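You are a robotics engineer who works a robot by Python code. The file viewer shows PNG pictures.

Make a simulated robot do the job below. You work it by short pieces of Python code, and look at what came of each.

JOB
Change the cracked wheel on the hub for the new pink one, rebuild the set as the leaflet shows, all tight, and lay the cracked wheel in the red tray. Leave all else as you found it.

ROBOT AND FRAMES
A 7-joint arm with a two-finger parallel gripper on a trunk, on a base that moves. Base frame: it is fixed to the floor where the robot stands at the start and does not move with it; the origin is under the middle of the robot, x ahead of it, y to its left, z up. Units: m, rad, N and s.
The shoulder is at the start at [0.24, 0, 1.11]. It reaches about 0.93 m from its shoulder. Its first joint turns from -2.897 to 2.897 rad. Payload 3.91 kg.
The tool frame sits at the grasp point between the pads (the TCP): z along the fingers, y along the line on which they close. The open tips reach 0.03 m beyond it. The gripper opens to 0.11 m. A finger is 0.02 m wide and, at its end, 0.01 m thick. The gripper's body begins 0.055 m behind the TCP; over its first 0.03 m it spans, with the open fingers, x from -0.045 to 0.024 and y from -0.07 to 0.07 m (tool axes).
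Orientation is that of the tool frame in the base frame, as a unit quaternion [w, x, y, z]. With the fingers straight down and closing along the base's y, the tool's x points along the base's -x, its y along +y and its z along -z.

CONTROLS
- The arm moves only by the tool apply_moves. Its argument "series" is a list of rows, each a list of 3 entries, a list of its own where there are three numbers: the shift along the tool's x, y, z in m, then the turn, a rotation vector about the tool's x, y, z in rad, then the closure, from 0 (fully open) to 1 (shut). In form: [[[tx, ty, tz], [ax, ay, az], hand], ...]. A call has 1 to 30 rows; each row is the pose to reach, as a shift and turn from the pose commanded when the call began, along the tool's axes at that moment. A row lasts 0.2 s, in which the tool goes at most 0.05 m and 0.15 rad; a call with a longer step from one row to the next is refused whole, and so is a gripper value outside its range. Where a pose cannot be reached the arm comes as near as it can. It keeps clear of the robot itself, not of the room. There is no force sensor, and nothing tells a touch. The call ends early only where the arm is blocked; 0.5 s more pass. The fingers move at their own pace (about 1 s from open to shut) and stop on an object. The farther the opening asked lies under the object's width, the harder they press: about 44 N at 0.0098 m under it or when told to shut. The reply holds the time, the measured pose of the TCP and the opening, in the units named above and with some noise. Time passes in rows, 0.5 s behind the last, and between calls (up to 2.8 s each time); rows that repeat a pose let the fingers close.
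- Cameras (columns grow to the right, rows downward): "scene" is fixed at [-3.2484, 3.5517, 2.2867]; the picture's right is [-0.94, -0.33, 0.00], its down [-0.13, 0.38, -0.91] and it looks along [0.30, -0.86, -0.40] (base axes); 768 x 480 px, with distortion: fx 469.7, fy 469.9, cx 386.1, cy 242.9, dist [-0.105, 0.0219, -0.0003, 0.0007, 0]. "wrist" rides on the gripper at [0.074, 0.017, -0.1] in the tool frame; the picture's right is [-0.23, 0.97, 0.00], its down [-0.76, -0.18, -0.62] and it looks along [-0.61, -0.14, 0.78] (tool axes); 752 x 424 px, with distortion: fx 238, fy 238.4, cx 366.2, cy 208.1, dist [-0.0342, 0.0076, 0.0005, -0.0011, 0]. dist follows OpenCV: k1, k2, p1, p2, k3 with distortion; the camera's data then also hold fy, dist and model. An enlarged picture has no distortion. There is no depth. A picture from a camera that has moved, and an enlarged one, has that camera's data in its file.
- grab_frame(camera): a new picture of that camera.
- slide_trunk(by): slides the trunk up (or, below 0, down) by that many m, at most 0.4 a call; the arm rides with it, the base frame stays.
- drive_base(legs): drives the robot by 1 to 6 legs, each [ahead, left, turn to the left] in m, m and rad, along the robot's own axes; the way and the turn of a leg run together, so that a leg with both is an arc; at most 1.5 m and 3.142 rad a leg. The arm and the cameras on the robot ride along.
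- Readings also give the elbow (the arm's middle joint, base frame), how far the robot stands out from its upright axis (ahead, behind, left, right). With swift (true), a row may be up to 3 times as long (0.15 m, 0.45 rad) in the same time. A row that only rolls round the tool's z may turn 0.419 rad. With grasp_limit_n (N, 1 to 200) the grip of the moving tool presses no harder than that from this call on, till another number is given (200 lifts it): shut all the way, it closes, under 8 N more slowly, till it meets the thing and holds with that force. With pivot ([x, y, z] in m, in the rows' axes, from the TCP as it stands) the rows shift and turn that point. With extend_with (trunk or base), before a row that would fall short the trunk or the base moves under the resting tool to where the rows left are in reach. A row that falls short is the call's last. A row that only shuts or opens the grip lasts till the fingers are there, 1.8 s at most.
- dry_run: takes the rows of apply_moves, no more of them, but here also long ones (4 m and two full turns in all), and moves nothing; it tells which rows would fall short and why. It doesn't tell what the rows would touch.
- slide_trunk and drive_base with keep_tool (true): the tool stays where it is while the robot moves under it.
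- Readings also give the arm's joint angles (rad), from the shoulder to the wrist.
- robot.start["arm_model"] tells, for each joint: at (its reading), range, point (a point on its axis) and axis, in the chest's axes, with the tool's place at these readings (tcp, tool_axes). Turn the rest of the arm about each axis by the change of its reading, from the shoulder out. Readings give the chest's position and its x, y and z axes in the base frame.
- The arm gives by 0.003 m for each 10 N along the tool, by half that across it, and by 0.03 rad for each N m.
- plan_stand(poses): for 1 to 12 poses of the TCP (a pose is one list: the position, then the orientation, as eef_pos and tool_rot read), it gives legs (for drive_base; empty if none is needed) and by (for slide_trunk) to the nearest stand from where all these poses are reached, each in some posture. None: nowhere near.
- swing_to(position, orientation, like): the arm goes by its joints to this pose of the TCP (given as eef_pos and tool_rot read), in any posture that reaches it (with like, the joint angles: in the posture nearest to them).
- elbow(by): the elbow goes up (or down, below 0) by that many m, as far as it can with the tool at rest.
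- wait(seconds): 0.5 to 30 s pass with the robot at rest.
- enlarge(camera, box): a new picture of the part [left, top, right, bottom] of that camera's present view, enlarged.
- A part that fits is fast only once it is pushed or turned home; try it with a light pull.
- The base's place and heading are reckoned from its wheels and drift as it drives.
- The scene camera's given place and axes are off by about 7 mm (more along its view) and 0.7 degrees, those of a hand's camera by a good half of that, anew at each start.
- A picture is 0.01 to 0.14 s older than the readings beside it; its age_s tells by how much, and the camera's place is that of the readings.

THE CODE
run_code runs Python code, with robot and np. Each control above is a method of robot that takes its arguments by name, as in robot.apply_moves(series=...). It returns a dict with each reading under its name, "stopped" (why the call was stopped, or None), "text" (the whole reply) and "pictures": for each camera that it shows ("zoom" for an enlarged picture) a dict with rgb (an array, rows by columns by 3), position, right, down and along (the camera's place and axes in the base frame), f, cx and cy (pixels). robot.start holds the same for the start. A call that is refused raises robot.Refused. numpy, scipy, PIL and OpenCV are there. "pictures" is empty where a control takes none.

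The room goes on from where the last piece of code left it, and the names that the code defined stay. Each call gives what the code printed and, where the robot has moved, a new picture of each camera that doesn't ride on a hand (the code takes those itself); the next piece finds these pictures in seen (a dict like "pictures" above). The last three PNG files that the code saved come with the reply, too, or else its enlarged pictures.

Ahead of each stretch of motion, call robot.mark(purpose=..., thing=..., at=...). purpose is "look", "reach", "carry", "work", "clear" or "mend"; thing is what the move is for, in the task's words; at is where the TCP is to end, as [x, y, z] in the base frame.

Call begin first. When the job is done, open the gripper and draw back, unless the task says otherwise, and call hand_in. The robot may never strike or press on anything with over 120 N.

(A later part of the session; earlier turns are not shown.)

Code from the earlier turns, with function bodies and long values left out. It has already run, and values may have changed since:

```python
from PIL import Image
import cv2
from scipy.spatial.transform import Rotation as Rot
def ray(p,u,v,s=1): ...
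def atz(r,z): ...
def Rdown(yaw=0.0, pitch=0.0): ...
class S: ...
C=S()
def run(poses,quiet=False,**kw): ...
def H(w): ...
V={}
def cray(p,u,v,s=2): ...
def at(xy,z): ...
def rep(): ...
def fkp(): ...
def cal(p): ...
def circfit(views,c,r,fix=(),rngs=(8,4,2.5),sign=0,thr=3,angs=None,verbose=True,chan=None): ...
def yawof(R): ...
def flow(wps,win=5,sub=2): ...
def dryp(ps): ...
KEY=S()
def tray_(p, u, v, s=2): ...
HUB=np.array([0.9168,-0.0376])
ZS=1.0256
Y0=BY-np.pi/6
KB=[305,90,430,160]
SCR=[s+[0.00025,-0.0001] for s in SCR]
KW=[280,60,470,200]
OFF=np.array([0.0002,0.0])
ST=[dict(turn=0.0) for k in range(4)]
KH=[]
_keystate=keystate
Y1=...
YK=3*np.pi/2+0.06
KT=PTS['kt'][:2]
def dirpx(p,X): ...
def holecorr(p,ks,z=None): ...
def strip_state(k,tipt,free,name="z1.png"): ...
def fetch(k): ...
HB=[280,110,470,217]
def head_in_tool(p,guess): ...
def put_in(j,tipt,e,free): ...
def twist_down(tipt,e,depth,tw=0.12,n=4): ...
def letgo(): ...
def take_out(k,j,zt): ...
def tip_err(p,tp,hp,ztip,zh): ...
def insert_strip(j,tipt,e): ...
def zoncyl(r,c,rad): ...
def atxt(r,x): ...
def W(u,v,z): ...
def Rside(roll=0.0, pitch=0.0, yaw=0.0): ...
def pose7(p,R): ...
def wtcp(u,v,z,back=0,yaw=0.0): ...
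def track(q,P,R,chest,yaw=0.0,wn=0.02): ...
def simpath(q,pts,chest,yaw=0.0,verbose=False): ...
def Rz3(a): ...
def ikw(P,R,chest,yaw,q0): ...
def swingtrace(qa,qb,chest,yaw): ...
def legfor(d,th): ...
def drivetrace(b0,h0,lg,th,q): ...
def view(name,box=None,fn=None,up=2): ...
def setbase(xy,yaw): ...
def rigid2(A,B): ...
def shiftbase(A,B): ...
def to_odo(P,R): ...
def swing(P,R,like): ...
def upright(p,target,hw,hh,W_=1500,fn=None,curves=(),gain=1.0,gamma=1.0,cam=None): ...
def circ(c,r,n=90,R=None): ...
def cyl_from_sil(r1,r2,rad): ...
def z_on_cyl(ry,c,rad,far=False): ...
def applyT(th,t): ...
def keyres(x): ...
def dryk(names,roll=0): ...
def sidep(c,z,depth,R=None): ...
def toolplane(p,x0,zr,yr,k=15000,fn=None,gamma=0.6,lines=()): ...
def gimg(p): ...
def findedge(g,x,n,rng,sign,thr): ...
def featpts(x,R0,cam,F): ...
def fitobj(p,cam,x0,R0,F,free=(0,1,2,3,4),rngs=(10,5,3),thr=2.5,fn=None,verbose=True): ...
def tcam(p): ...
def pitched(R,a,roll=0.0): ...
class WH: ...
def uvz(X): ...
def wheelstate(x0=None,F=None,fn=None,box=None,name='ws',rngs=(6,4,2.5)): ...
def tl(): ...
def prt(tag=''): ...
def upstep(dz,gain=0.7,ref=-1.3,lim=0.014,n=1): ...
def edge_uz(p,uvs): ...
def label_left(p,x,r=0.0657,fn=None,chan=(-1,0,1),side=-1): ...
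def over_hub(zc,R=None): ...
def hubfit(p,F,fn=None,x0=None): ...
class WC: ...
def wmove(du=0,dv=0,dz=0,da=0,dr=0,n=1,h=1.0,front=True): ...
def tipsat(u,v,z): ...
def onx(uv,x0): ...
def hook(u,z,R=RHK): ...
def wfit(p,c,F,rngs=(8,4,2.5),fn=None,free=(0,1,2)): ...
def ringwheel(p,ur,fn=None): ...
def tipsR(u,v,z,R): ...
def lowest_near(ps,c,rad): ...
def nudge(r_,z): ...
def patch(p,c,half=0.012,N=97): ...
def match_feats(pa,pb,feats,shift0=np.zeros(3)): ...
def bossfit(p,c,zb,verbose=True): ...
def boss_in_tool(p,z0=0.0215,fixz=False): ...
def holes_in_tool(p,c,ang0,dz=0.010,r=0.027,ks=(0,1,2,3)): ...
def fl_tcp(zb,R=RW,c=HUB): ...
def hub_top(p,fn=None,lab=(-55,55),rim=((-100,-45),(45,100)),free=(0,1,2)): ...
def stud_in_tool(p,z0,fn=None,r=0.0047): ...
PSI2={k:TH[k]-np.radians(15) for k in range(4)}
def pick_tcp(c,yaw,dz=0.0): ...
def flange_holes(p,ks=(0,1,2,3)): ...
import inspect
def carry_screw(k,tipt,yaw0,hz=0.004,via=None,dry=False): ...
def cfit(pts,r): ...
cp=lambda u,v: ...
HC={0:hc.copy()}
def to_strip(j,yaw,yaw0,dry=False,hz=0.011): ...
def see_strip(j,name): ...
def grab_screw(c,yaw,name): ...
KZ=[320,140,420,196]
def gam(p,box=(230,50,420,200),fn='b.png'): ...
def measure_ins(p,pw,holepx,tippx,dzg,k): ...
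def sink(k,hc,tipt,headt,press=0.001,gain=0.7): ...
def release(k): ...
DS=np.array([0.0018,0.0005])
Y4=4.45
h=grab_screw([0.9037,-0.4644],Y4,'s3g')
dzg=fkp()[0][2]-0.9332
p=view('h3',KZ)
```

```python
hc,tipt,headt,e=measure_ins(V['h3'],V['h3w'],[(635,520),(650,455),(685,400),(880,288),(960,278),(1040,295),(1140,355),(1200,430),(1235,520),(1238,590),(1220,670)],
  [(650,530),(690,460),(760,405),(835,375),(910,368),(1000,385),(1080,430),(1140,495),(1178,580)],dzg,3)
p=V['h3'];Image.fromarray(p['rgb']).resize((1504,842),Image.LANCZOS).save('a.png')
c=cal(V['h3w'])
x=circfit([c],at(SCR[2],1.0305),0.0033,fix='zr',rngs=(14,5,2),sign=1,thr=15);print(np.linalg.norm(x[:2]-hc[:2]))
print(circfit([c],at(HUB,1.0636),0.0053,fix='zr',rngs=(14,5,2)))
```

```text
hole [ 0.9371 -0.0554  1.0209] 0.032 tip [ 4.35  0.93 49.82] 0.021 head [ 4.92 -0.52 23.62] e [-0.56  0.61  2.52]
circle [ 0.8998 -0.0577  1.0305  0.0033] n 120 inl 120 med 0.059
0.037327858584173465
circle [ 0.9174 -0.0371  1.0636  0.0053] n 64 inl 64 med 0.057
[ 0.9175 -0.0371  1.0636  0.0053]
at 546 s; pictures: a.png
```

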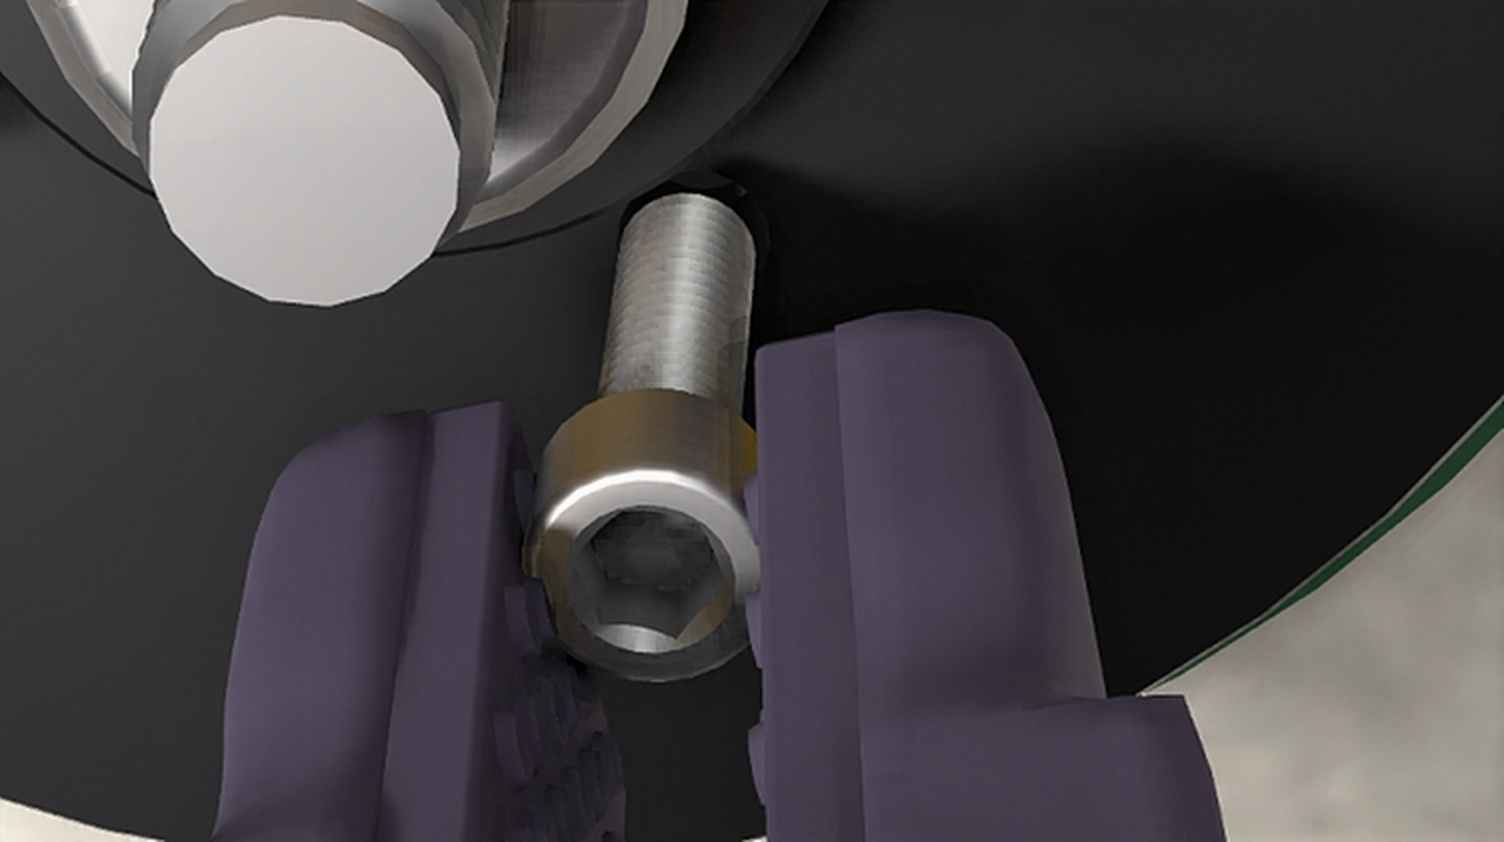

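```python
headt=atz(tray_(V['h3'],651,579),0.0236);print(headt)
HC[3]=hc.copy()
robot.mark(purpose="carry",thing="flange screw",at=(C.p-e-[0,0,0.0165]).tolist())
twist_down(tipt,e,0.003,tw=0.08);rep()
p=view('h3b',KZ,'a.png');P,R=fkp();print(P+R@tipt-hc)
```

```text
[ 0.0038 -0.0005  0.0236]
FK [ 0.94   -0.059   1.0685] err mm [-0.63  0.54 -1.22] rot mrad [-0.2  2.3  7.6] w 0.0084 q [-1.379  1.845  1.415  2.047  1.255  1.581 -2.841] [0.4407, -0.195, 1.1567]
[ 0.0012  0.0005 -0.0022]
at 547 s; pictures: scene, a.png
```

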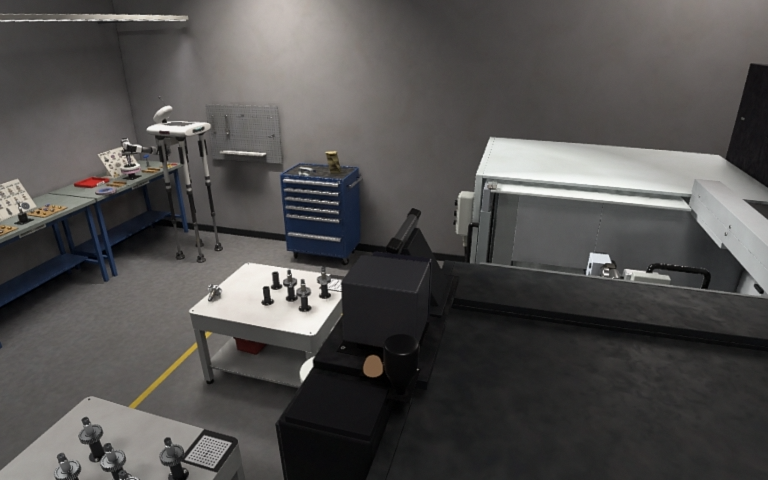

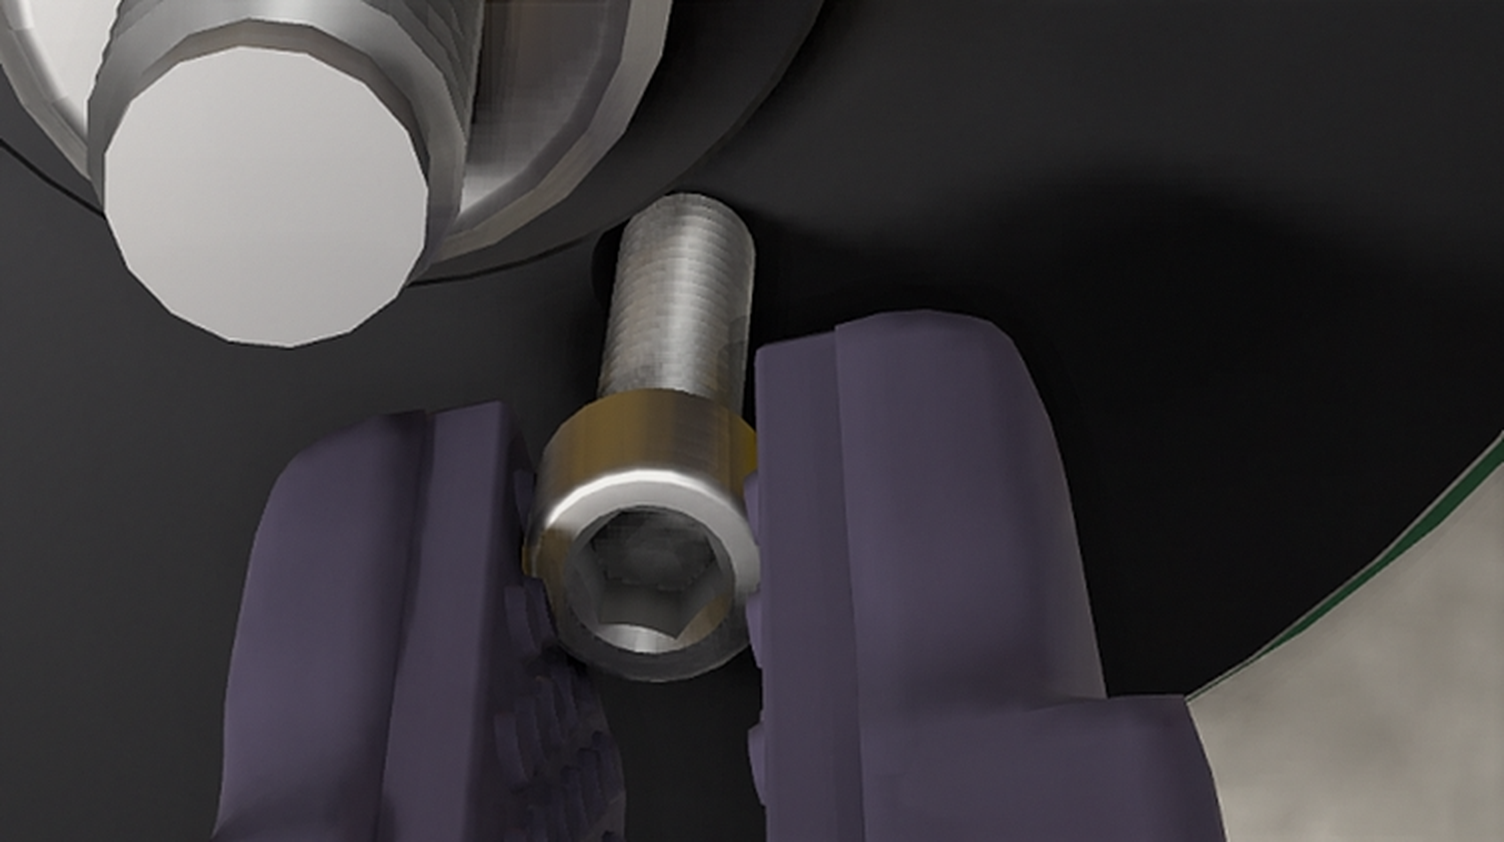

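```python
P,R=fkp();e=P+R@tipt-hc
ax=tipt-headt;ax/=np.linalg.norm(ax);rv=np.cross(R@ax,[0,0,-1.])*0.5;print(rv)
t0=C.p+C.R@tipt;R0=C.R;ps=[]
for t,dz,a in [(0.7,0.0,0.03),(1,-0.001,0.05),(1,-0.0025,0.03),(1,-0.004,0.06)]:
    Rr=Rot.from_rotvec([0,0,a]).as_matrix()@Rot.from_rotvec(rv*t).as_matrix()@R0
    ps.append((t0+np.r_[-0.8*e[:2]*t,dz]-Rr@tipt,Rr,1.0))
run(ps,quiet=True);rep();p=view('h3b2',KZ,'a.png');P,R=fkp();print(P+R@tipt-hc)
```

```text
[-0.0234  0.015   0.    ]
FK [ 0.9398 -0.0586  1.0641] err mm [-0.78  0.01 -1.66] rot mrad [ 0.2 -0.9 -3.8] w 0.0084 q [-1.382  1.838  1.426  2.039  1.241  1.571 -2.876] [0.4407, -0.1951, 1.1567]
[ 0.0003 -0.0004 -0.0067]
at 548 s; pictures: scene, a.png
```

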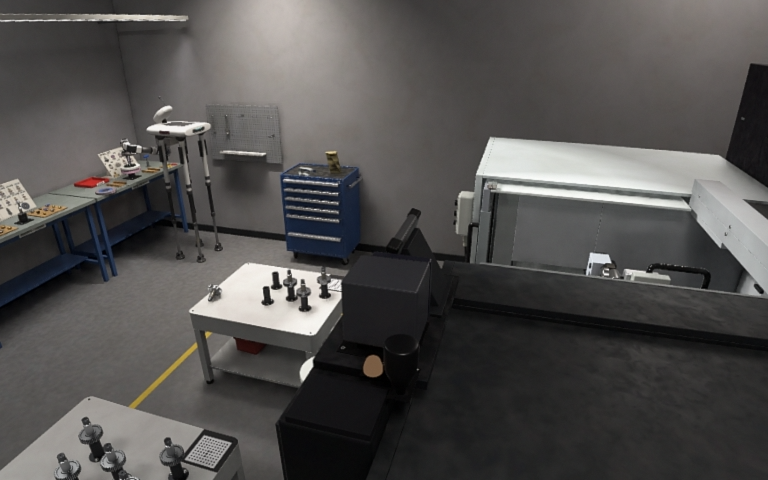

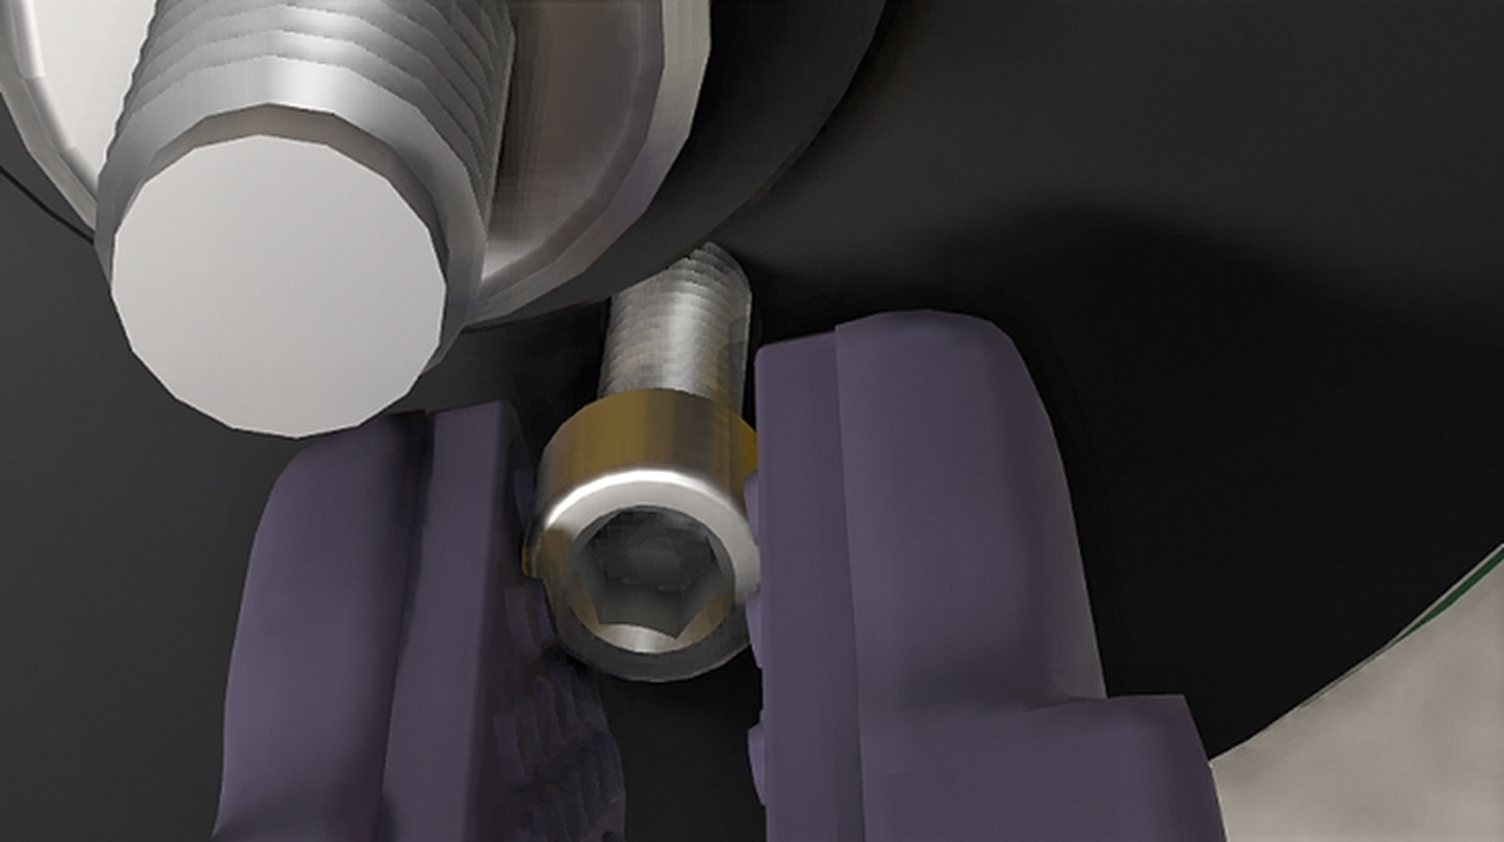

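```python
z=sink(3,hc+[0.0003,-0.0002,0],tipt,headt,press=0.001,gain=0.6);view('h3c',KZ,'a.png')
if z<1.0312: release(3)
```

```text
FK [ 0.9394 -0.0582  1.0526] err mm [-1.89 -0.62 -2.  ] rot mrad [-4.3  2.   1.5] w 0.0084 q [-1.382  1.82   1.449  2.037  1.244  1.559 -2.873] [0.4407, -0.1953, 1.1568]
head top [ 0.9361 -0.0564  1.029 ]
FK [ 0.9394 -0.0582  1.0526] err mm [-1.89 -0.62 -2.  ] rot mrad [-4.4  1.9 -0.5] w 0.0173 q [-1.382  1.82   1.449  2.037  1.244  1.559 -2.871] [0.4407, -0.1951, 1.1568]
circle [ 0.9368 -0.055   1.0305  0.0033] n 33 inl 33 med 0.062
[ 0.937  -0.0554  1.0299]
at 551 s; pictures: scene, a.png, b.png
```

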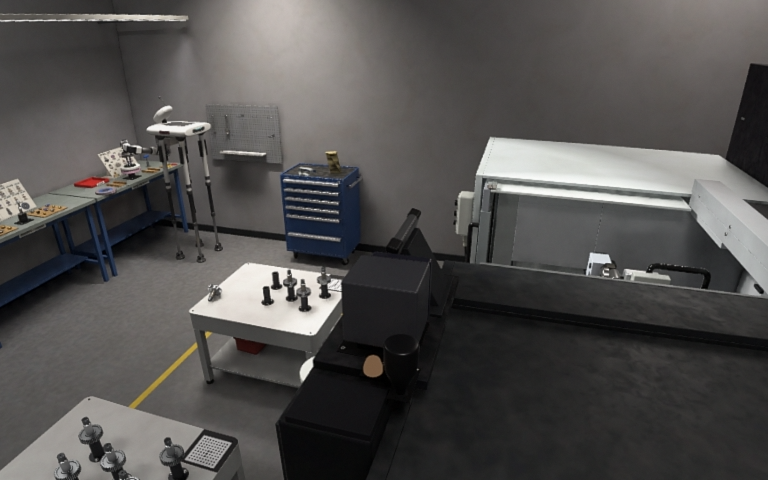

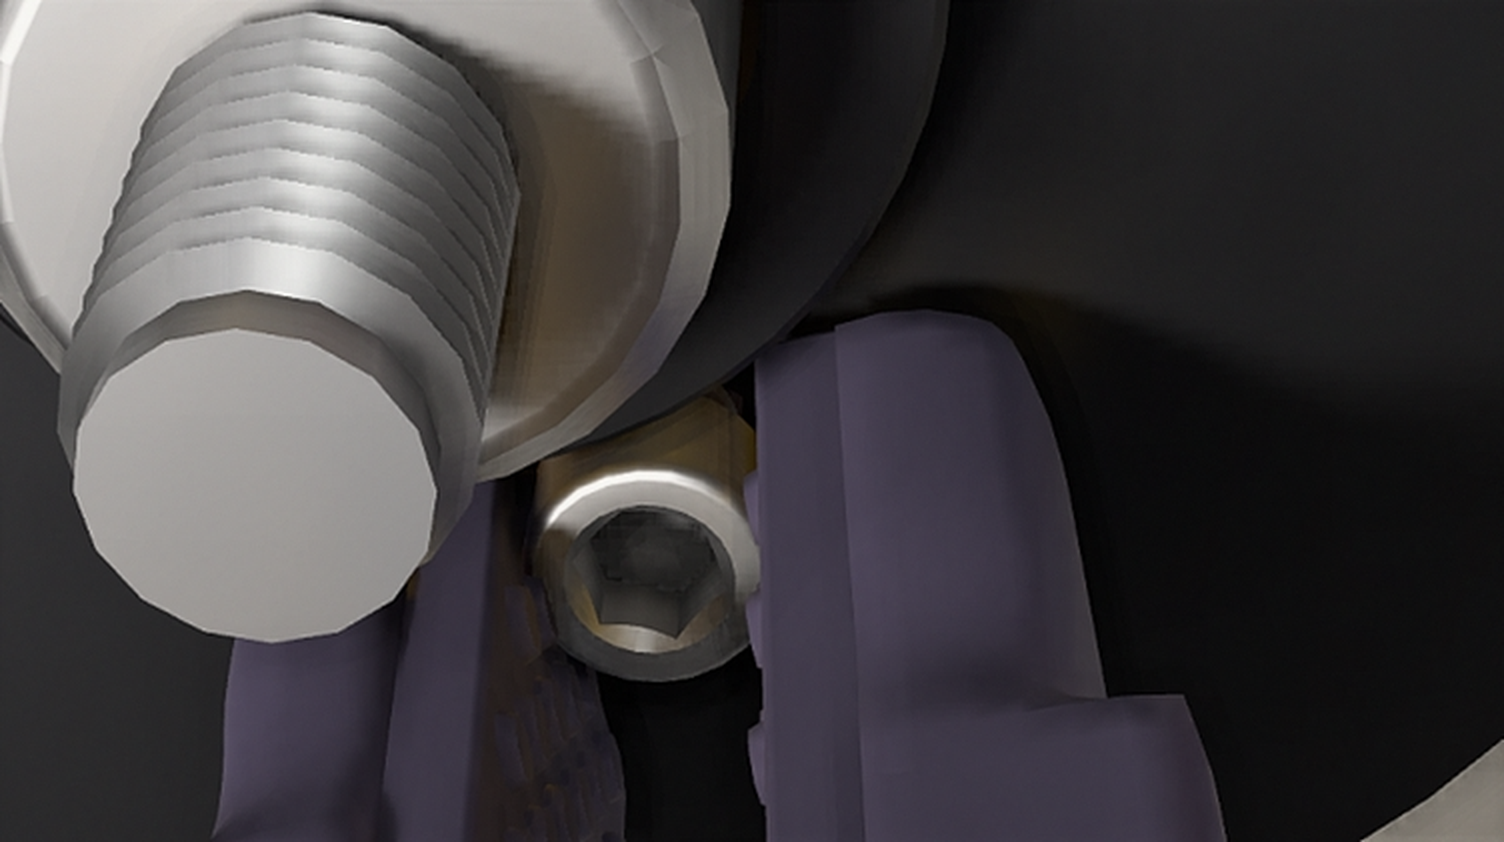

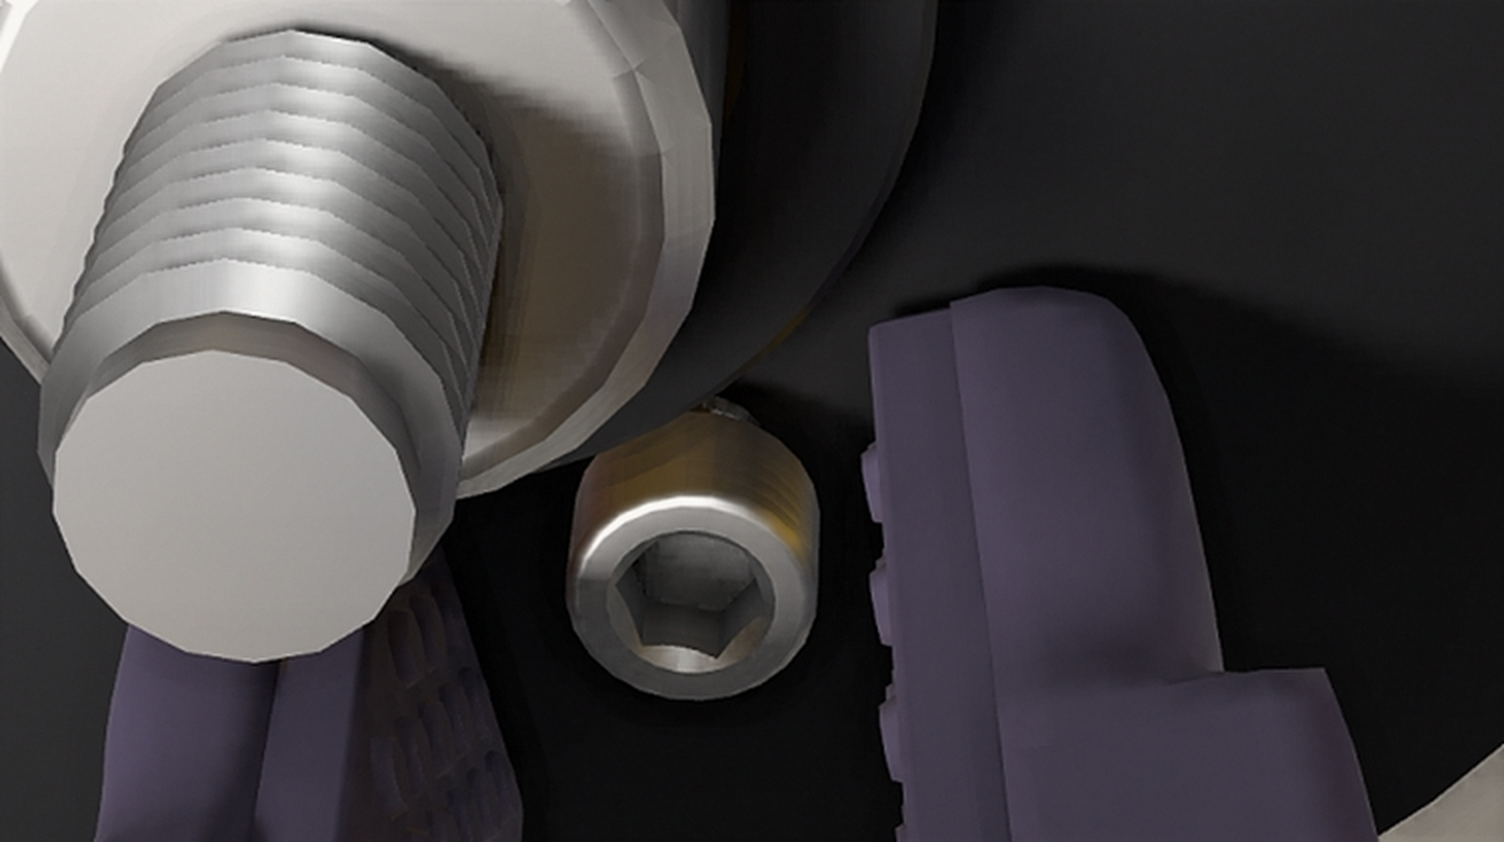

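```python
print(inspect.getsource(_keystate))
print('KT',KT,'YK',YK,'KEY',KEY.tip,KEY.yaw,KEY.xy,'OFF',OFF,'KB',KB,'KW',KW,'ZS',ZS,'Y0',Y0,'Y1',Y1,ST)
print(len(KH))
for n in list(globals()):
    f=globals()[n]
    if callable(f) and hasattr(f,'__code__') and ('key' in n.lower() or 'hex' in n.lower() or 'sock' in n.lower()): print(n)
Pk=at(np.array(KT[:2])+DS,0.986)
dryp([(at(C.p,1.11),Rdown(5.3),C.h),(at(Pk,1.08),Rdown(YK),C.h),(Pk,Rdown(YK),C.h)])
print([k for k in V if k.startswith('k')])
```

```text
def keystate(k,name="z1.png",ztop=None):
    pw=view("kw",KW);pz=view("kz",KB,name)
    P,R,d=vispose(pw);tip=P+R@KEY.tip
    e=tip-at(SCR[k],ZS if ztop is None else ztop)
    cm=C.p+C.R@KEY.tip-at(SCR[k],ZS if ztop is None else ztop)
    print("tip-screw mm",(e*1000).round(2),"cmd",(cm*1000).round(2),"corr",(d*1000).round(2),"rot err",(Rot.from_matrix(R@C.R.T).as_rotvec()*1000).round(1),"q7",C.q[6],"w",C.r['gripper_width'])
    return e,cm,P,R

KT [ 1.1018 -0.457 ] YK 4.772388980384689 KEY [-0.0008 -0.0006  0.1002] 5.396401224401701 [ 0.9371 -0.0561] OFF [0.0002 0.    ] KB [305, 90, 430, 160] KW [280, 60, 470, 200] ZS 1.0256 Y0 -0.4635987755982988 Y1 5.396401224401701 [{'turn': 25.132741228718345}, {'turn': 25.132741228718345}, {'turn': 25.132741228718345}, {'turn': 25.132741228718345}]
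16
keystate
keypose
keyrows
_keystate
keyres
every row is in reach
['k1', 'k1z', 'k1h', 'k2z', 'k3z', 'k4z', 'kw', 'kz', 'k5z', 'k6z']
at 551 s; pictures: scene
```

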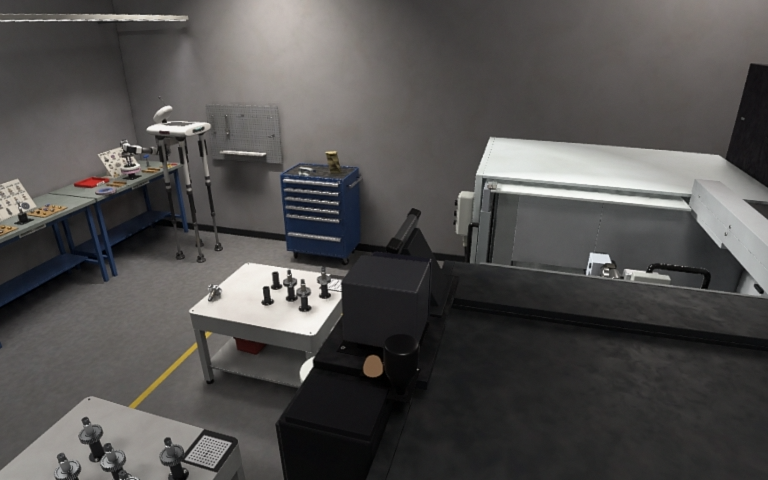

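```python
def sheet(names,fn,cols=2):
    ims=[cv2.resize(np.ascontiguousarray((V[n] if isinstance(n,str) else n)['rgb']),(752,424)) for n in names]
    while len(ims)%cols: ims.append(np.zeros_like(ims[0]))
    Image.fromarray(np.vstack([np.hstack(ims[i:i+cols]) for i in range(0,len(ims),cols)])).save(fn)
ns=['k1','k1z','k1h','k2z','k3z','k4z','k5z','k6z']
for n in ns: print(n,V[n]['cmd'][0],round(yawof(V[n]['cmd'][1]),3),V[n]['r']['gripper_width'])
sheet(ns,'a.png')
for h in KH[:8]: print(h[0],round(h[1],2),(h[4][0]*1000).round(1),round(yawof(h[4][3]),3))
sheet([h[3] for h in KH[:6]],'b.png')
```

```text
k1 [ 1.1014 -0.4572  1.085 ] -3.082 0.0995
k1z [ 1.1014 -0.4572  1.085 ] -3.082 0.0995
k1h [ 1.1014 -0.4572  1.085 ] -3.082 0.0995
k2z [ 1.1016 -0.4569  0.986 ] 1.631 0.0422
k3z [ 1.1016 -0.4575  0.986 ] 1.631 0.0172
k4z [ 1.1016 -0.4575  1.061 ] 1.631 0.0172
k5z [ 1.1023 -0.4562  1.0422] -1.511 0.0172
k6z [ 1.1026 -0.4569  0.9858] -1.511 0.0402
3 0.0 [-0.3  0.8  1.5] -0.502
3 0.0 [-0.2 -0.3 -3.5] -0.308
3 5.8 [-0.4 -0.3 -2.7] -0.892
3 5.8 [ 0.2 -0.7  2.1] 0.09
3 5.8 [ 0.1  0.  -2. ] 0.296
3 5.8 [ 0.3  0.3 -3.5] 0.391
3 11.04 [-0.1 -0.  -2. ] -0.883
3 11.04 [ 0.5 -0.1  2.2] 0.091
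at 551 s; pictures: a.png, b.png
```

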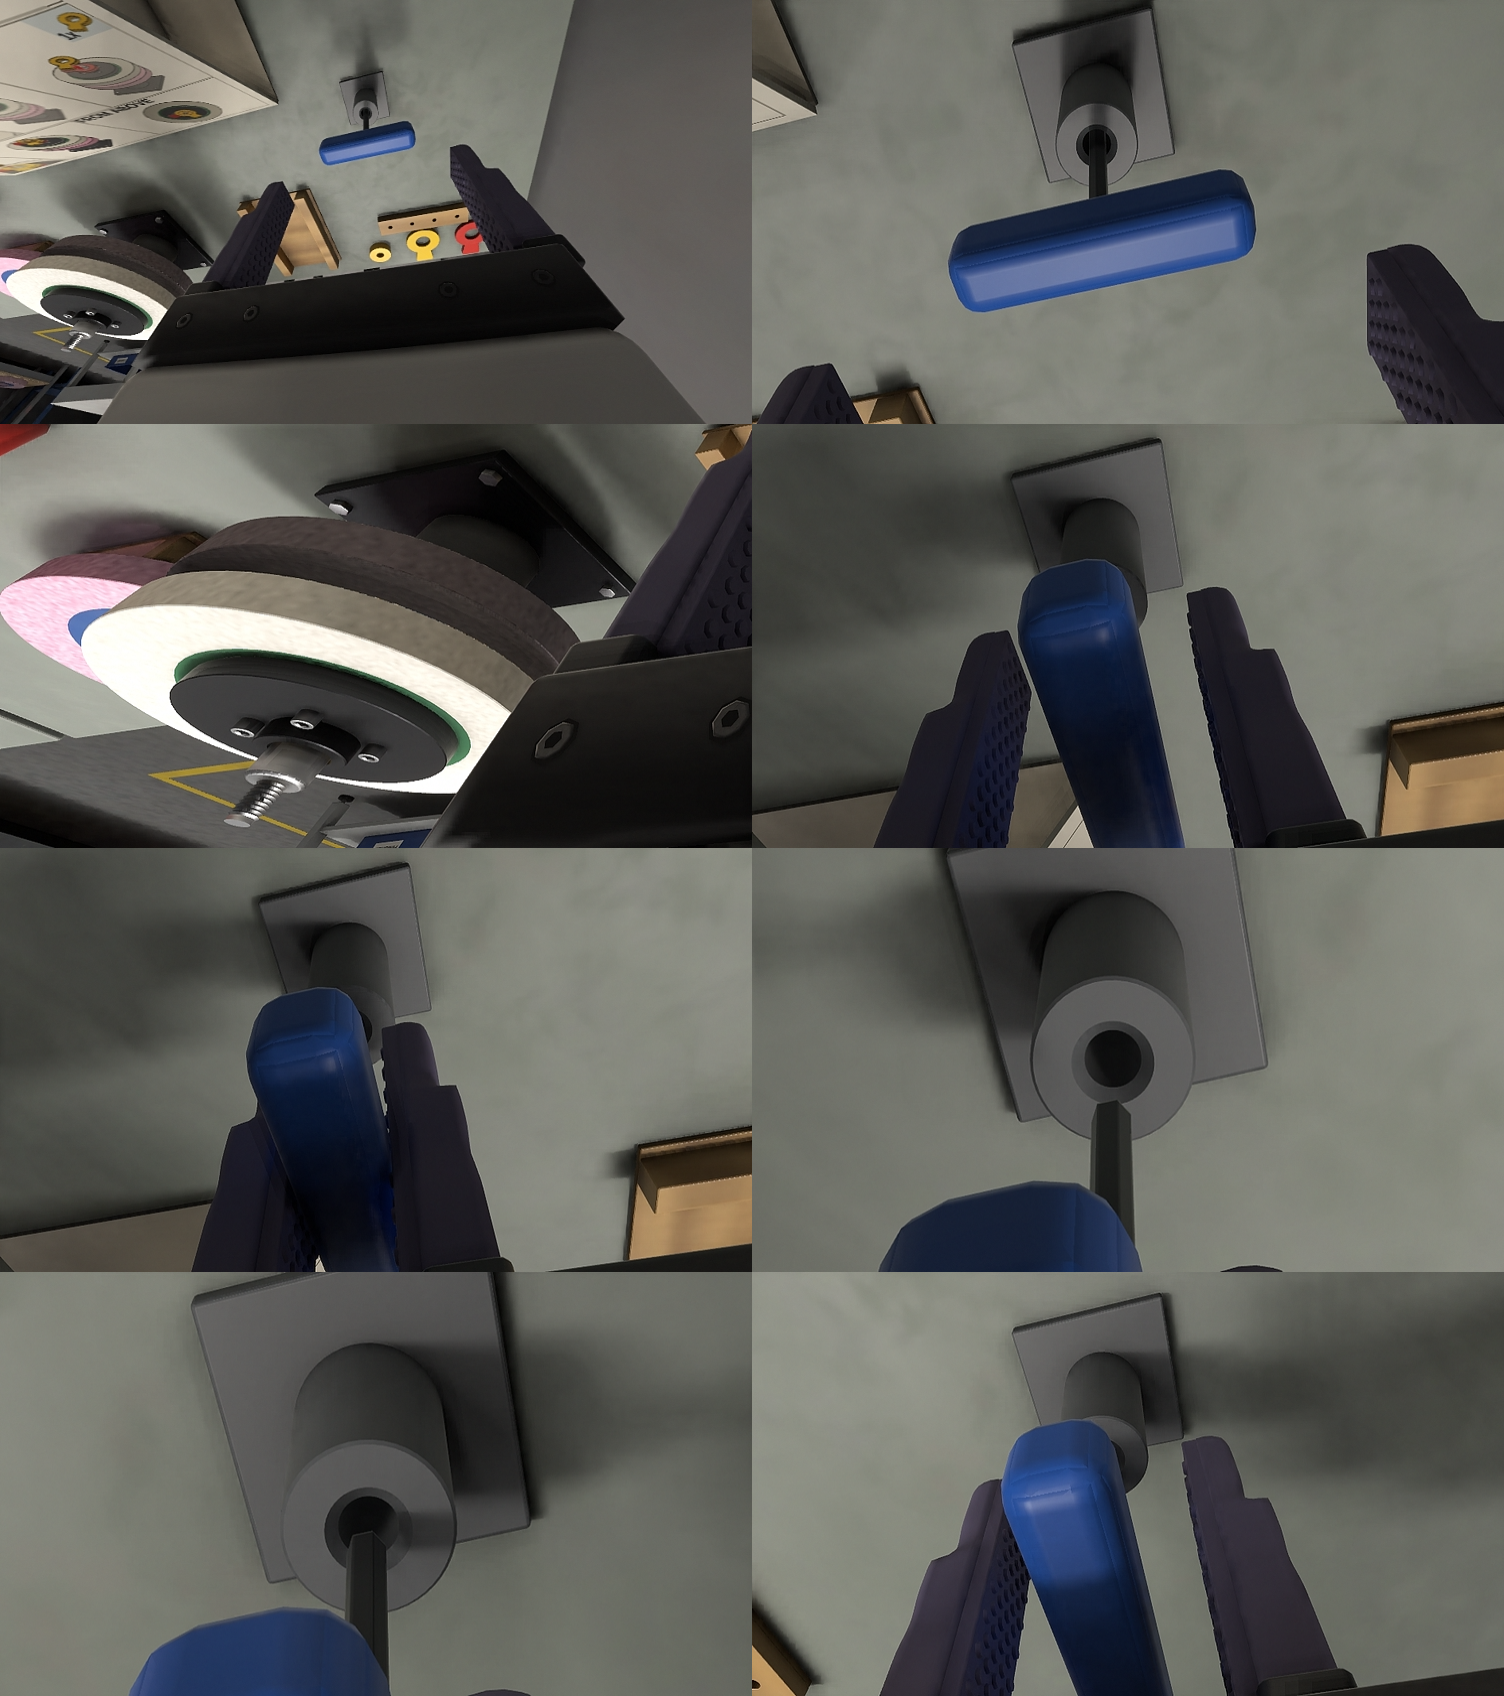

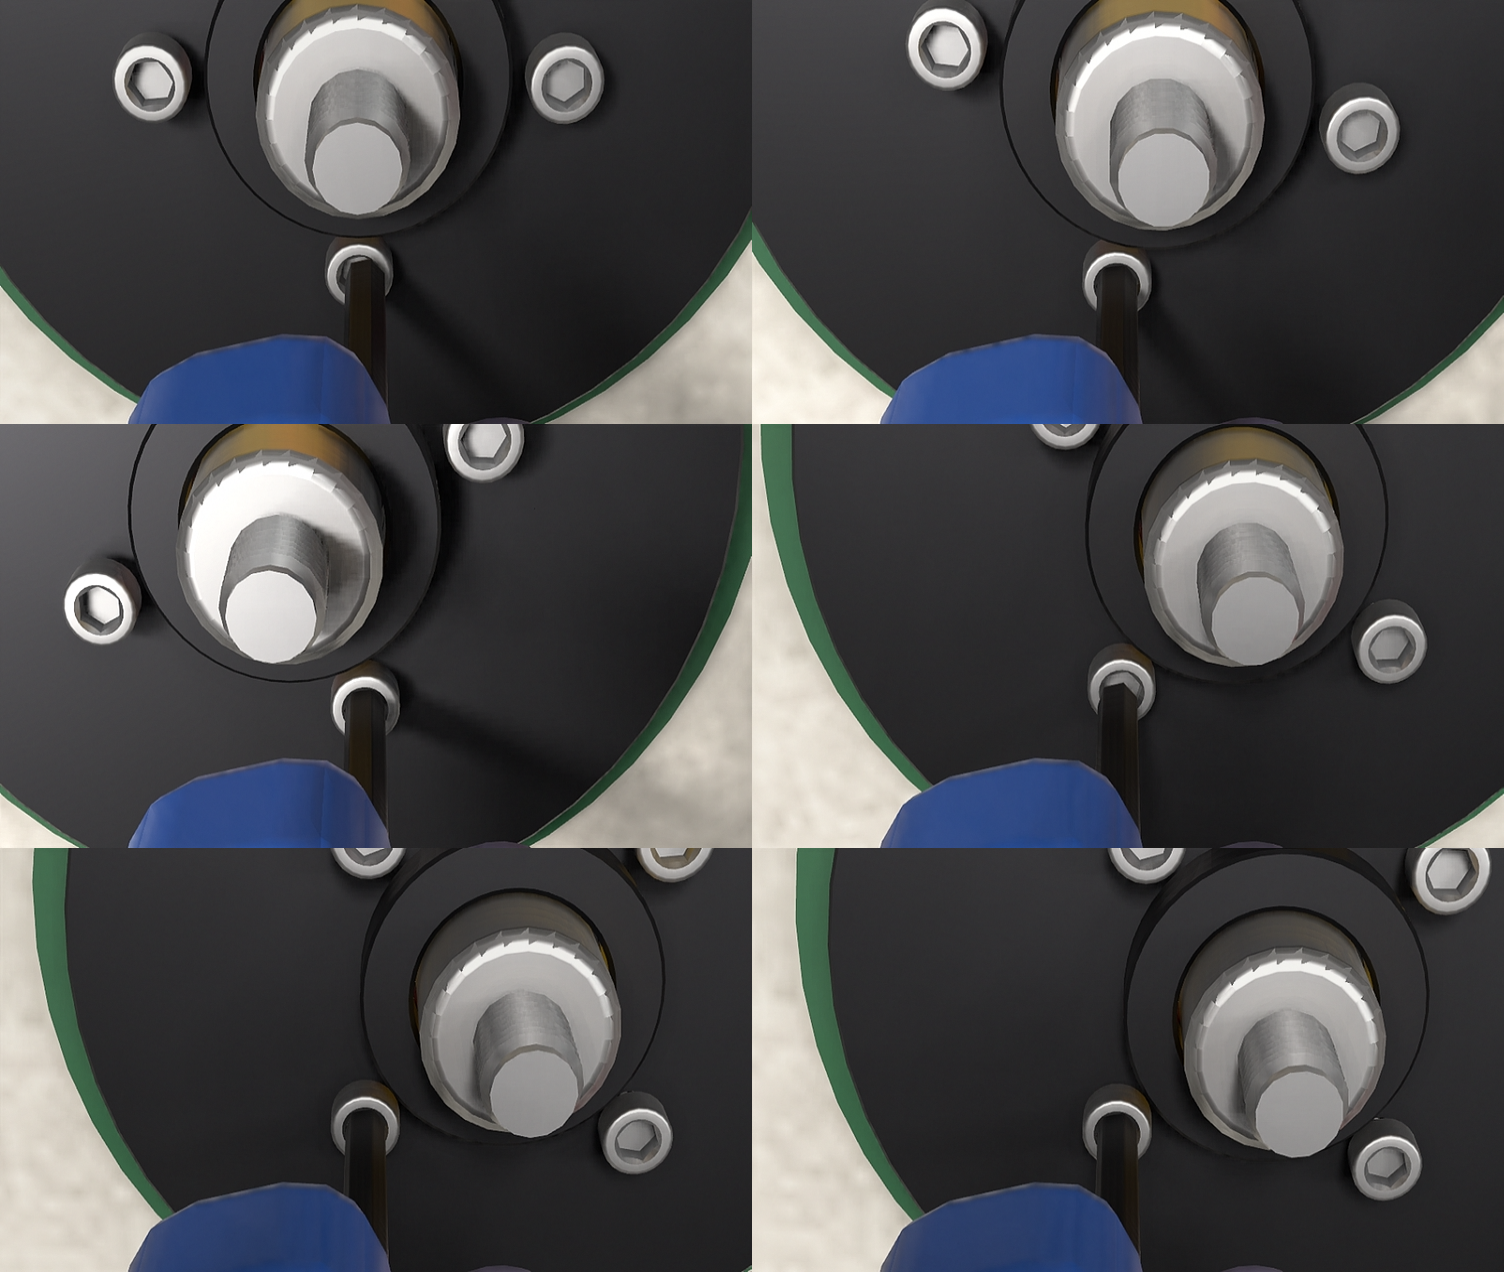

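```python
Pk=np.array([1.1026+0.0012,-0.4569+0.0005,0.9863])
p0=C.p.copy()
robot.mark(purpose="reach",thing="hex key",at=Pk.tolist())
wp=[(p0+[0,0,0.015],None,None,0.012),(at(p0,1.112),Rdown(5.33),None,0.03),
    (np.array([0.975,-0.30,1.11]),Rdown(4.9),H(0.04),0.047),(at(Pk,1.075),Rdown(YK),None,0.045),(at(Pk,1.02),None,None,0.025),(Pk,None,None,0.015)]
ps=flow(wp,win=4);dryp(ps)
for q in ps: print(q[0].round(3),end=' ')
run(ps);rep()
print(V['k6z']['f'],V['k6z']['cx'],V['k6z']['cy'])
view('k7w',None,'b.png');view('k7z',[280,90,470,200],'a.png')
```

```text
every row is in reach
[ 0.941 -0.058  1.058] [ 0.941 -0.058  1.069] [ 0.941 -0.058  1.091] [ 0.944 -0.074  1.108] [ 0.949 -0.113  1.112] [ 0.955 -0.157  1.111] [ 0.961 -0.201  1.111] [ 0.967 -0.245  1.11 ] [ 0.976 -0.287  1.109] [ 0.994 -0.323  1.105] [ 1.02  -0.355  1.098] [ 1.046 -0.386  1.091] [ 1.072 -0.417  1.084] [ 1.094 -0.445  1.075] [ 1.104 -0.456  1.058] [ 1.104 -0.456  1.036] [ 1.104 -0.456  1.018] [ 1.104 -0.456  1.003] [ 1.104 -0.456  0.991] [ 1.104 -0.456  0.986] t 555.0 cmd [ 1.1038 -0.4564  0.9863] dp mm [-4.1 -4.5 -0.9] dr [ 0.    -0.003 -0.002] w 0.0405 q [-0.18, 1.754, 1.724, 1.281, 1.354, 1.478, -2.698] cz 1.1552
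FK [ 1.1033 -0.4561  0.9852] err mm [-0.5   0.31 -1.14] rot mrad [ 0.8 -3.3  2.1] w 0.0405 q [-0.18   1.754  1.724  1.281  1.354  1.478 -2.698] [0.4415, -0.1942, 1.1552]
581.8 353.3 292.7
at 555 s; pictures: scene, b.png, a.png
```

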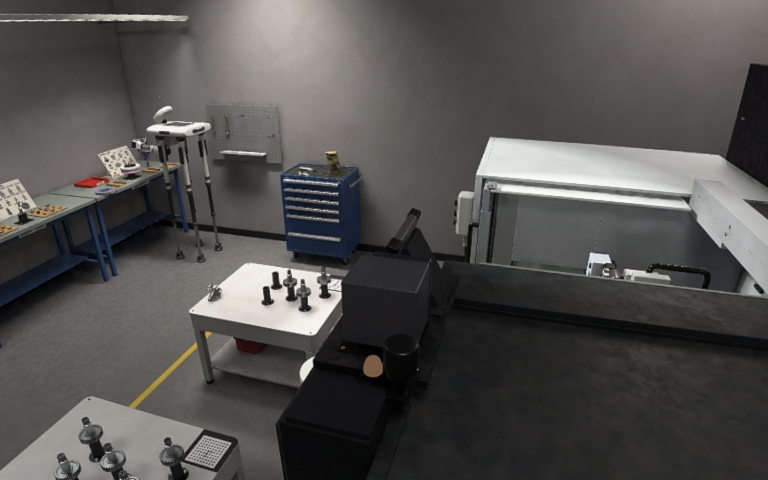

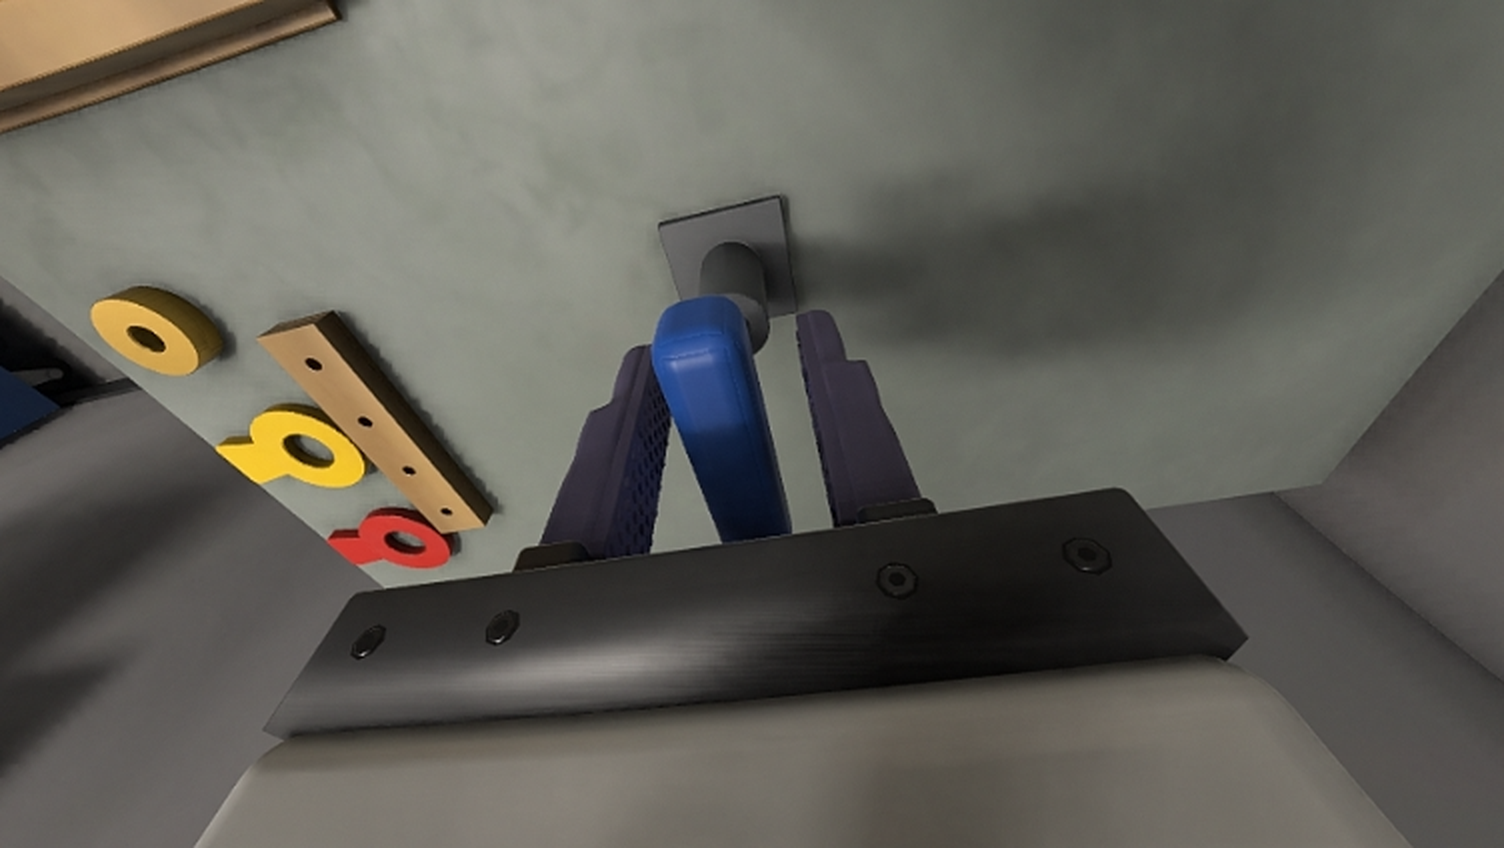

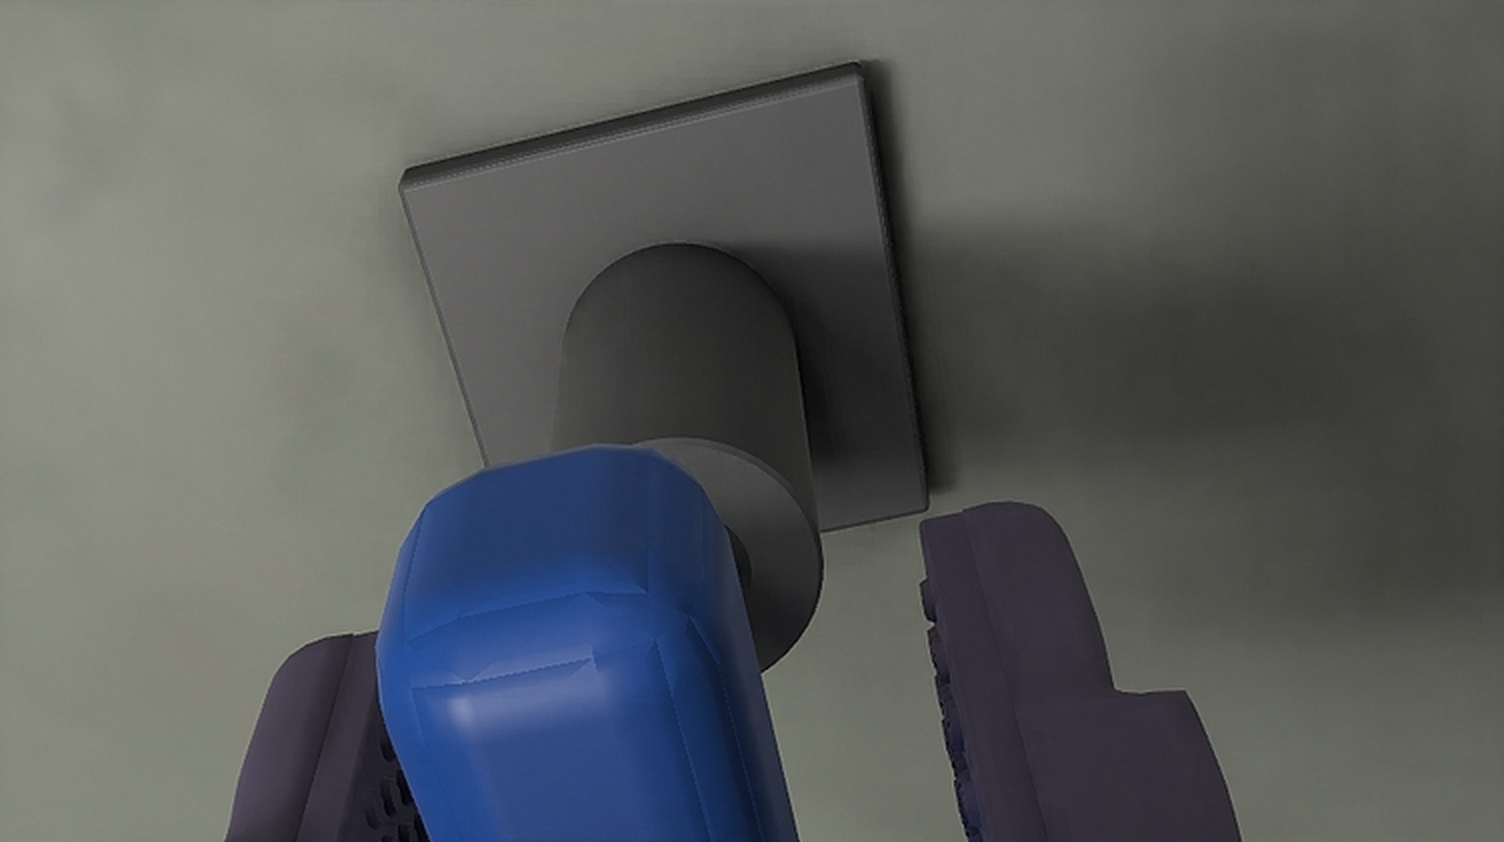

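```python
c=cal(V['k7z'])
x5=circfit([cal(V['k5z'])],at(KT,0.9334),0.014,fix='z',rngs=(12,6,3))
pts=[atz(ray(c,*q,2),0.9334) for q in [(660,438),(700,438),(750,452),(795,492),(820,550),(815,620),(775,663)]]
tc,res=cfit(pts,x5[3]);print(tc,res)
P,R=c['tool'];print('tube top in tool',R.T@(tc-P)*1000)
pts=[atz(ray(c,*q,2),0.8835) for q in [(566,330),(590,282),(630,252),(680,242),(730,252),(770,282),(793,325)]]
tb,res=cfit(pts,x5[3]);print(tb,res)
for n in ['k6z','k2z','k3z']:
    c2=cal(V[n]);P2,R2=c2['tool'];print(n,R2.T@(x5[:3]-P2)*1000)
# handle's end in tool, now and at the first grip
for n,uv in [('k7z',(600,445))]: print(tray_(V[n],*uv))
b=view('k7b',[222,88,530,262]);print(b['f'],b['cx'],b['cy']);sheet(['k7b','k6z','k2z','k3z'],'a.png')
```

```text
circle [ 1.1018 -0.4582  0.9334  0.0127] n 111 inl 111 med 0.052
[ 1.1036 -0.4583  0.9334] 0.2629298098115892
tube top in tool [-2.2352 -0.0316 51.7608]
[ 1.1032 -0.4577  0.8835] 0.1952789411966103
k6z [-2.6407 -1.1213 51.5889]
k2z [ 1.9945 -0.4983 52.0777]
k3z [ 1.9945 -0.4983 52.0777]
(array([ 0.0738,  0.0175, -0.0942]), array([-0.3905, -0.137 ,  0.9103]))
563.4 350.6 290.9
at 555 s; pictures: a.png
```

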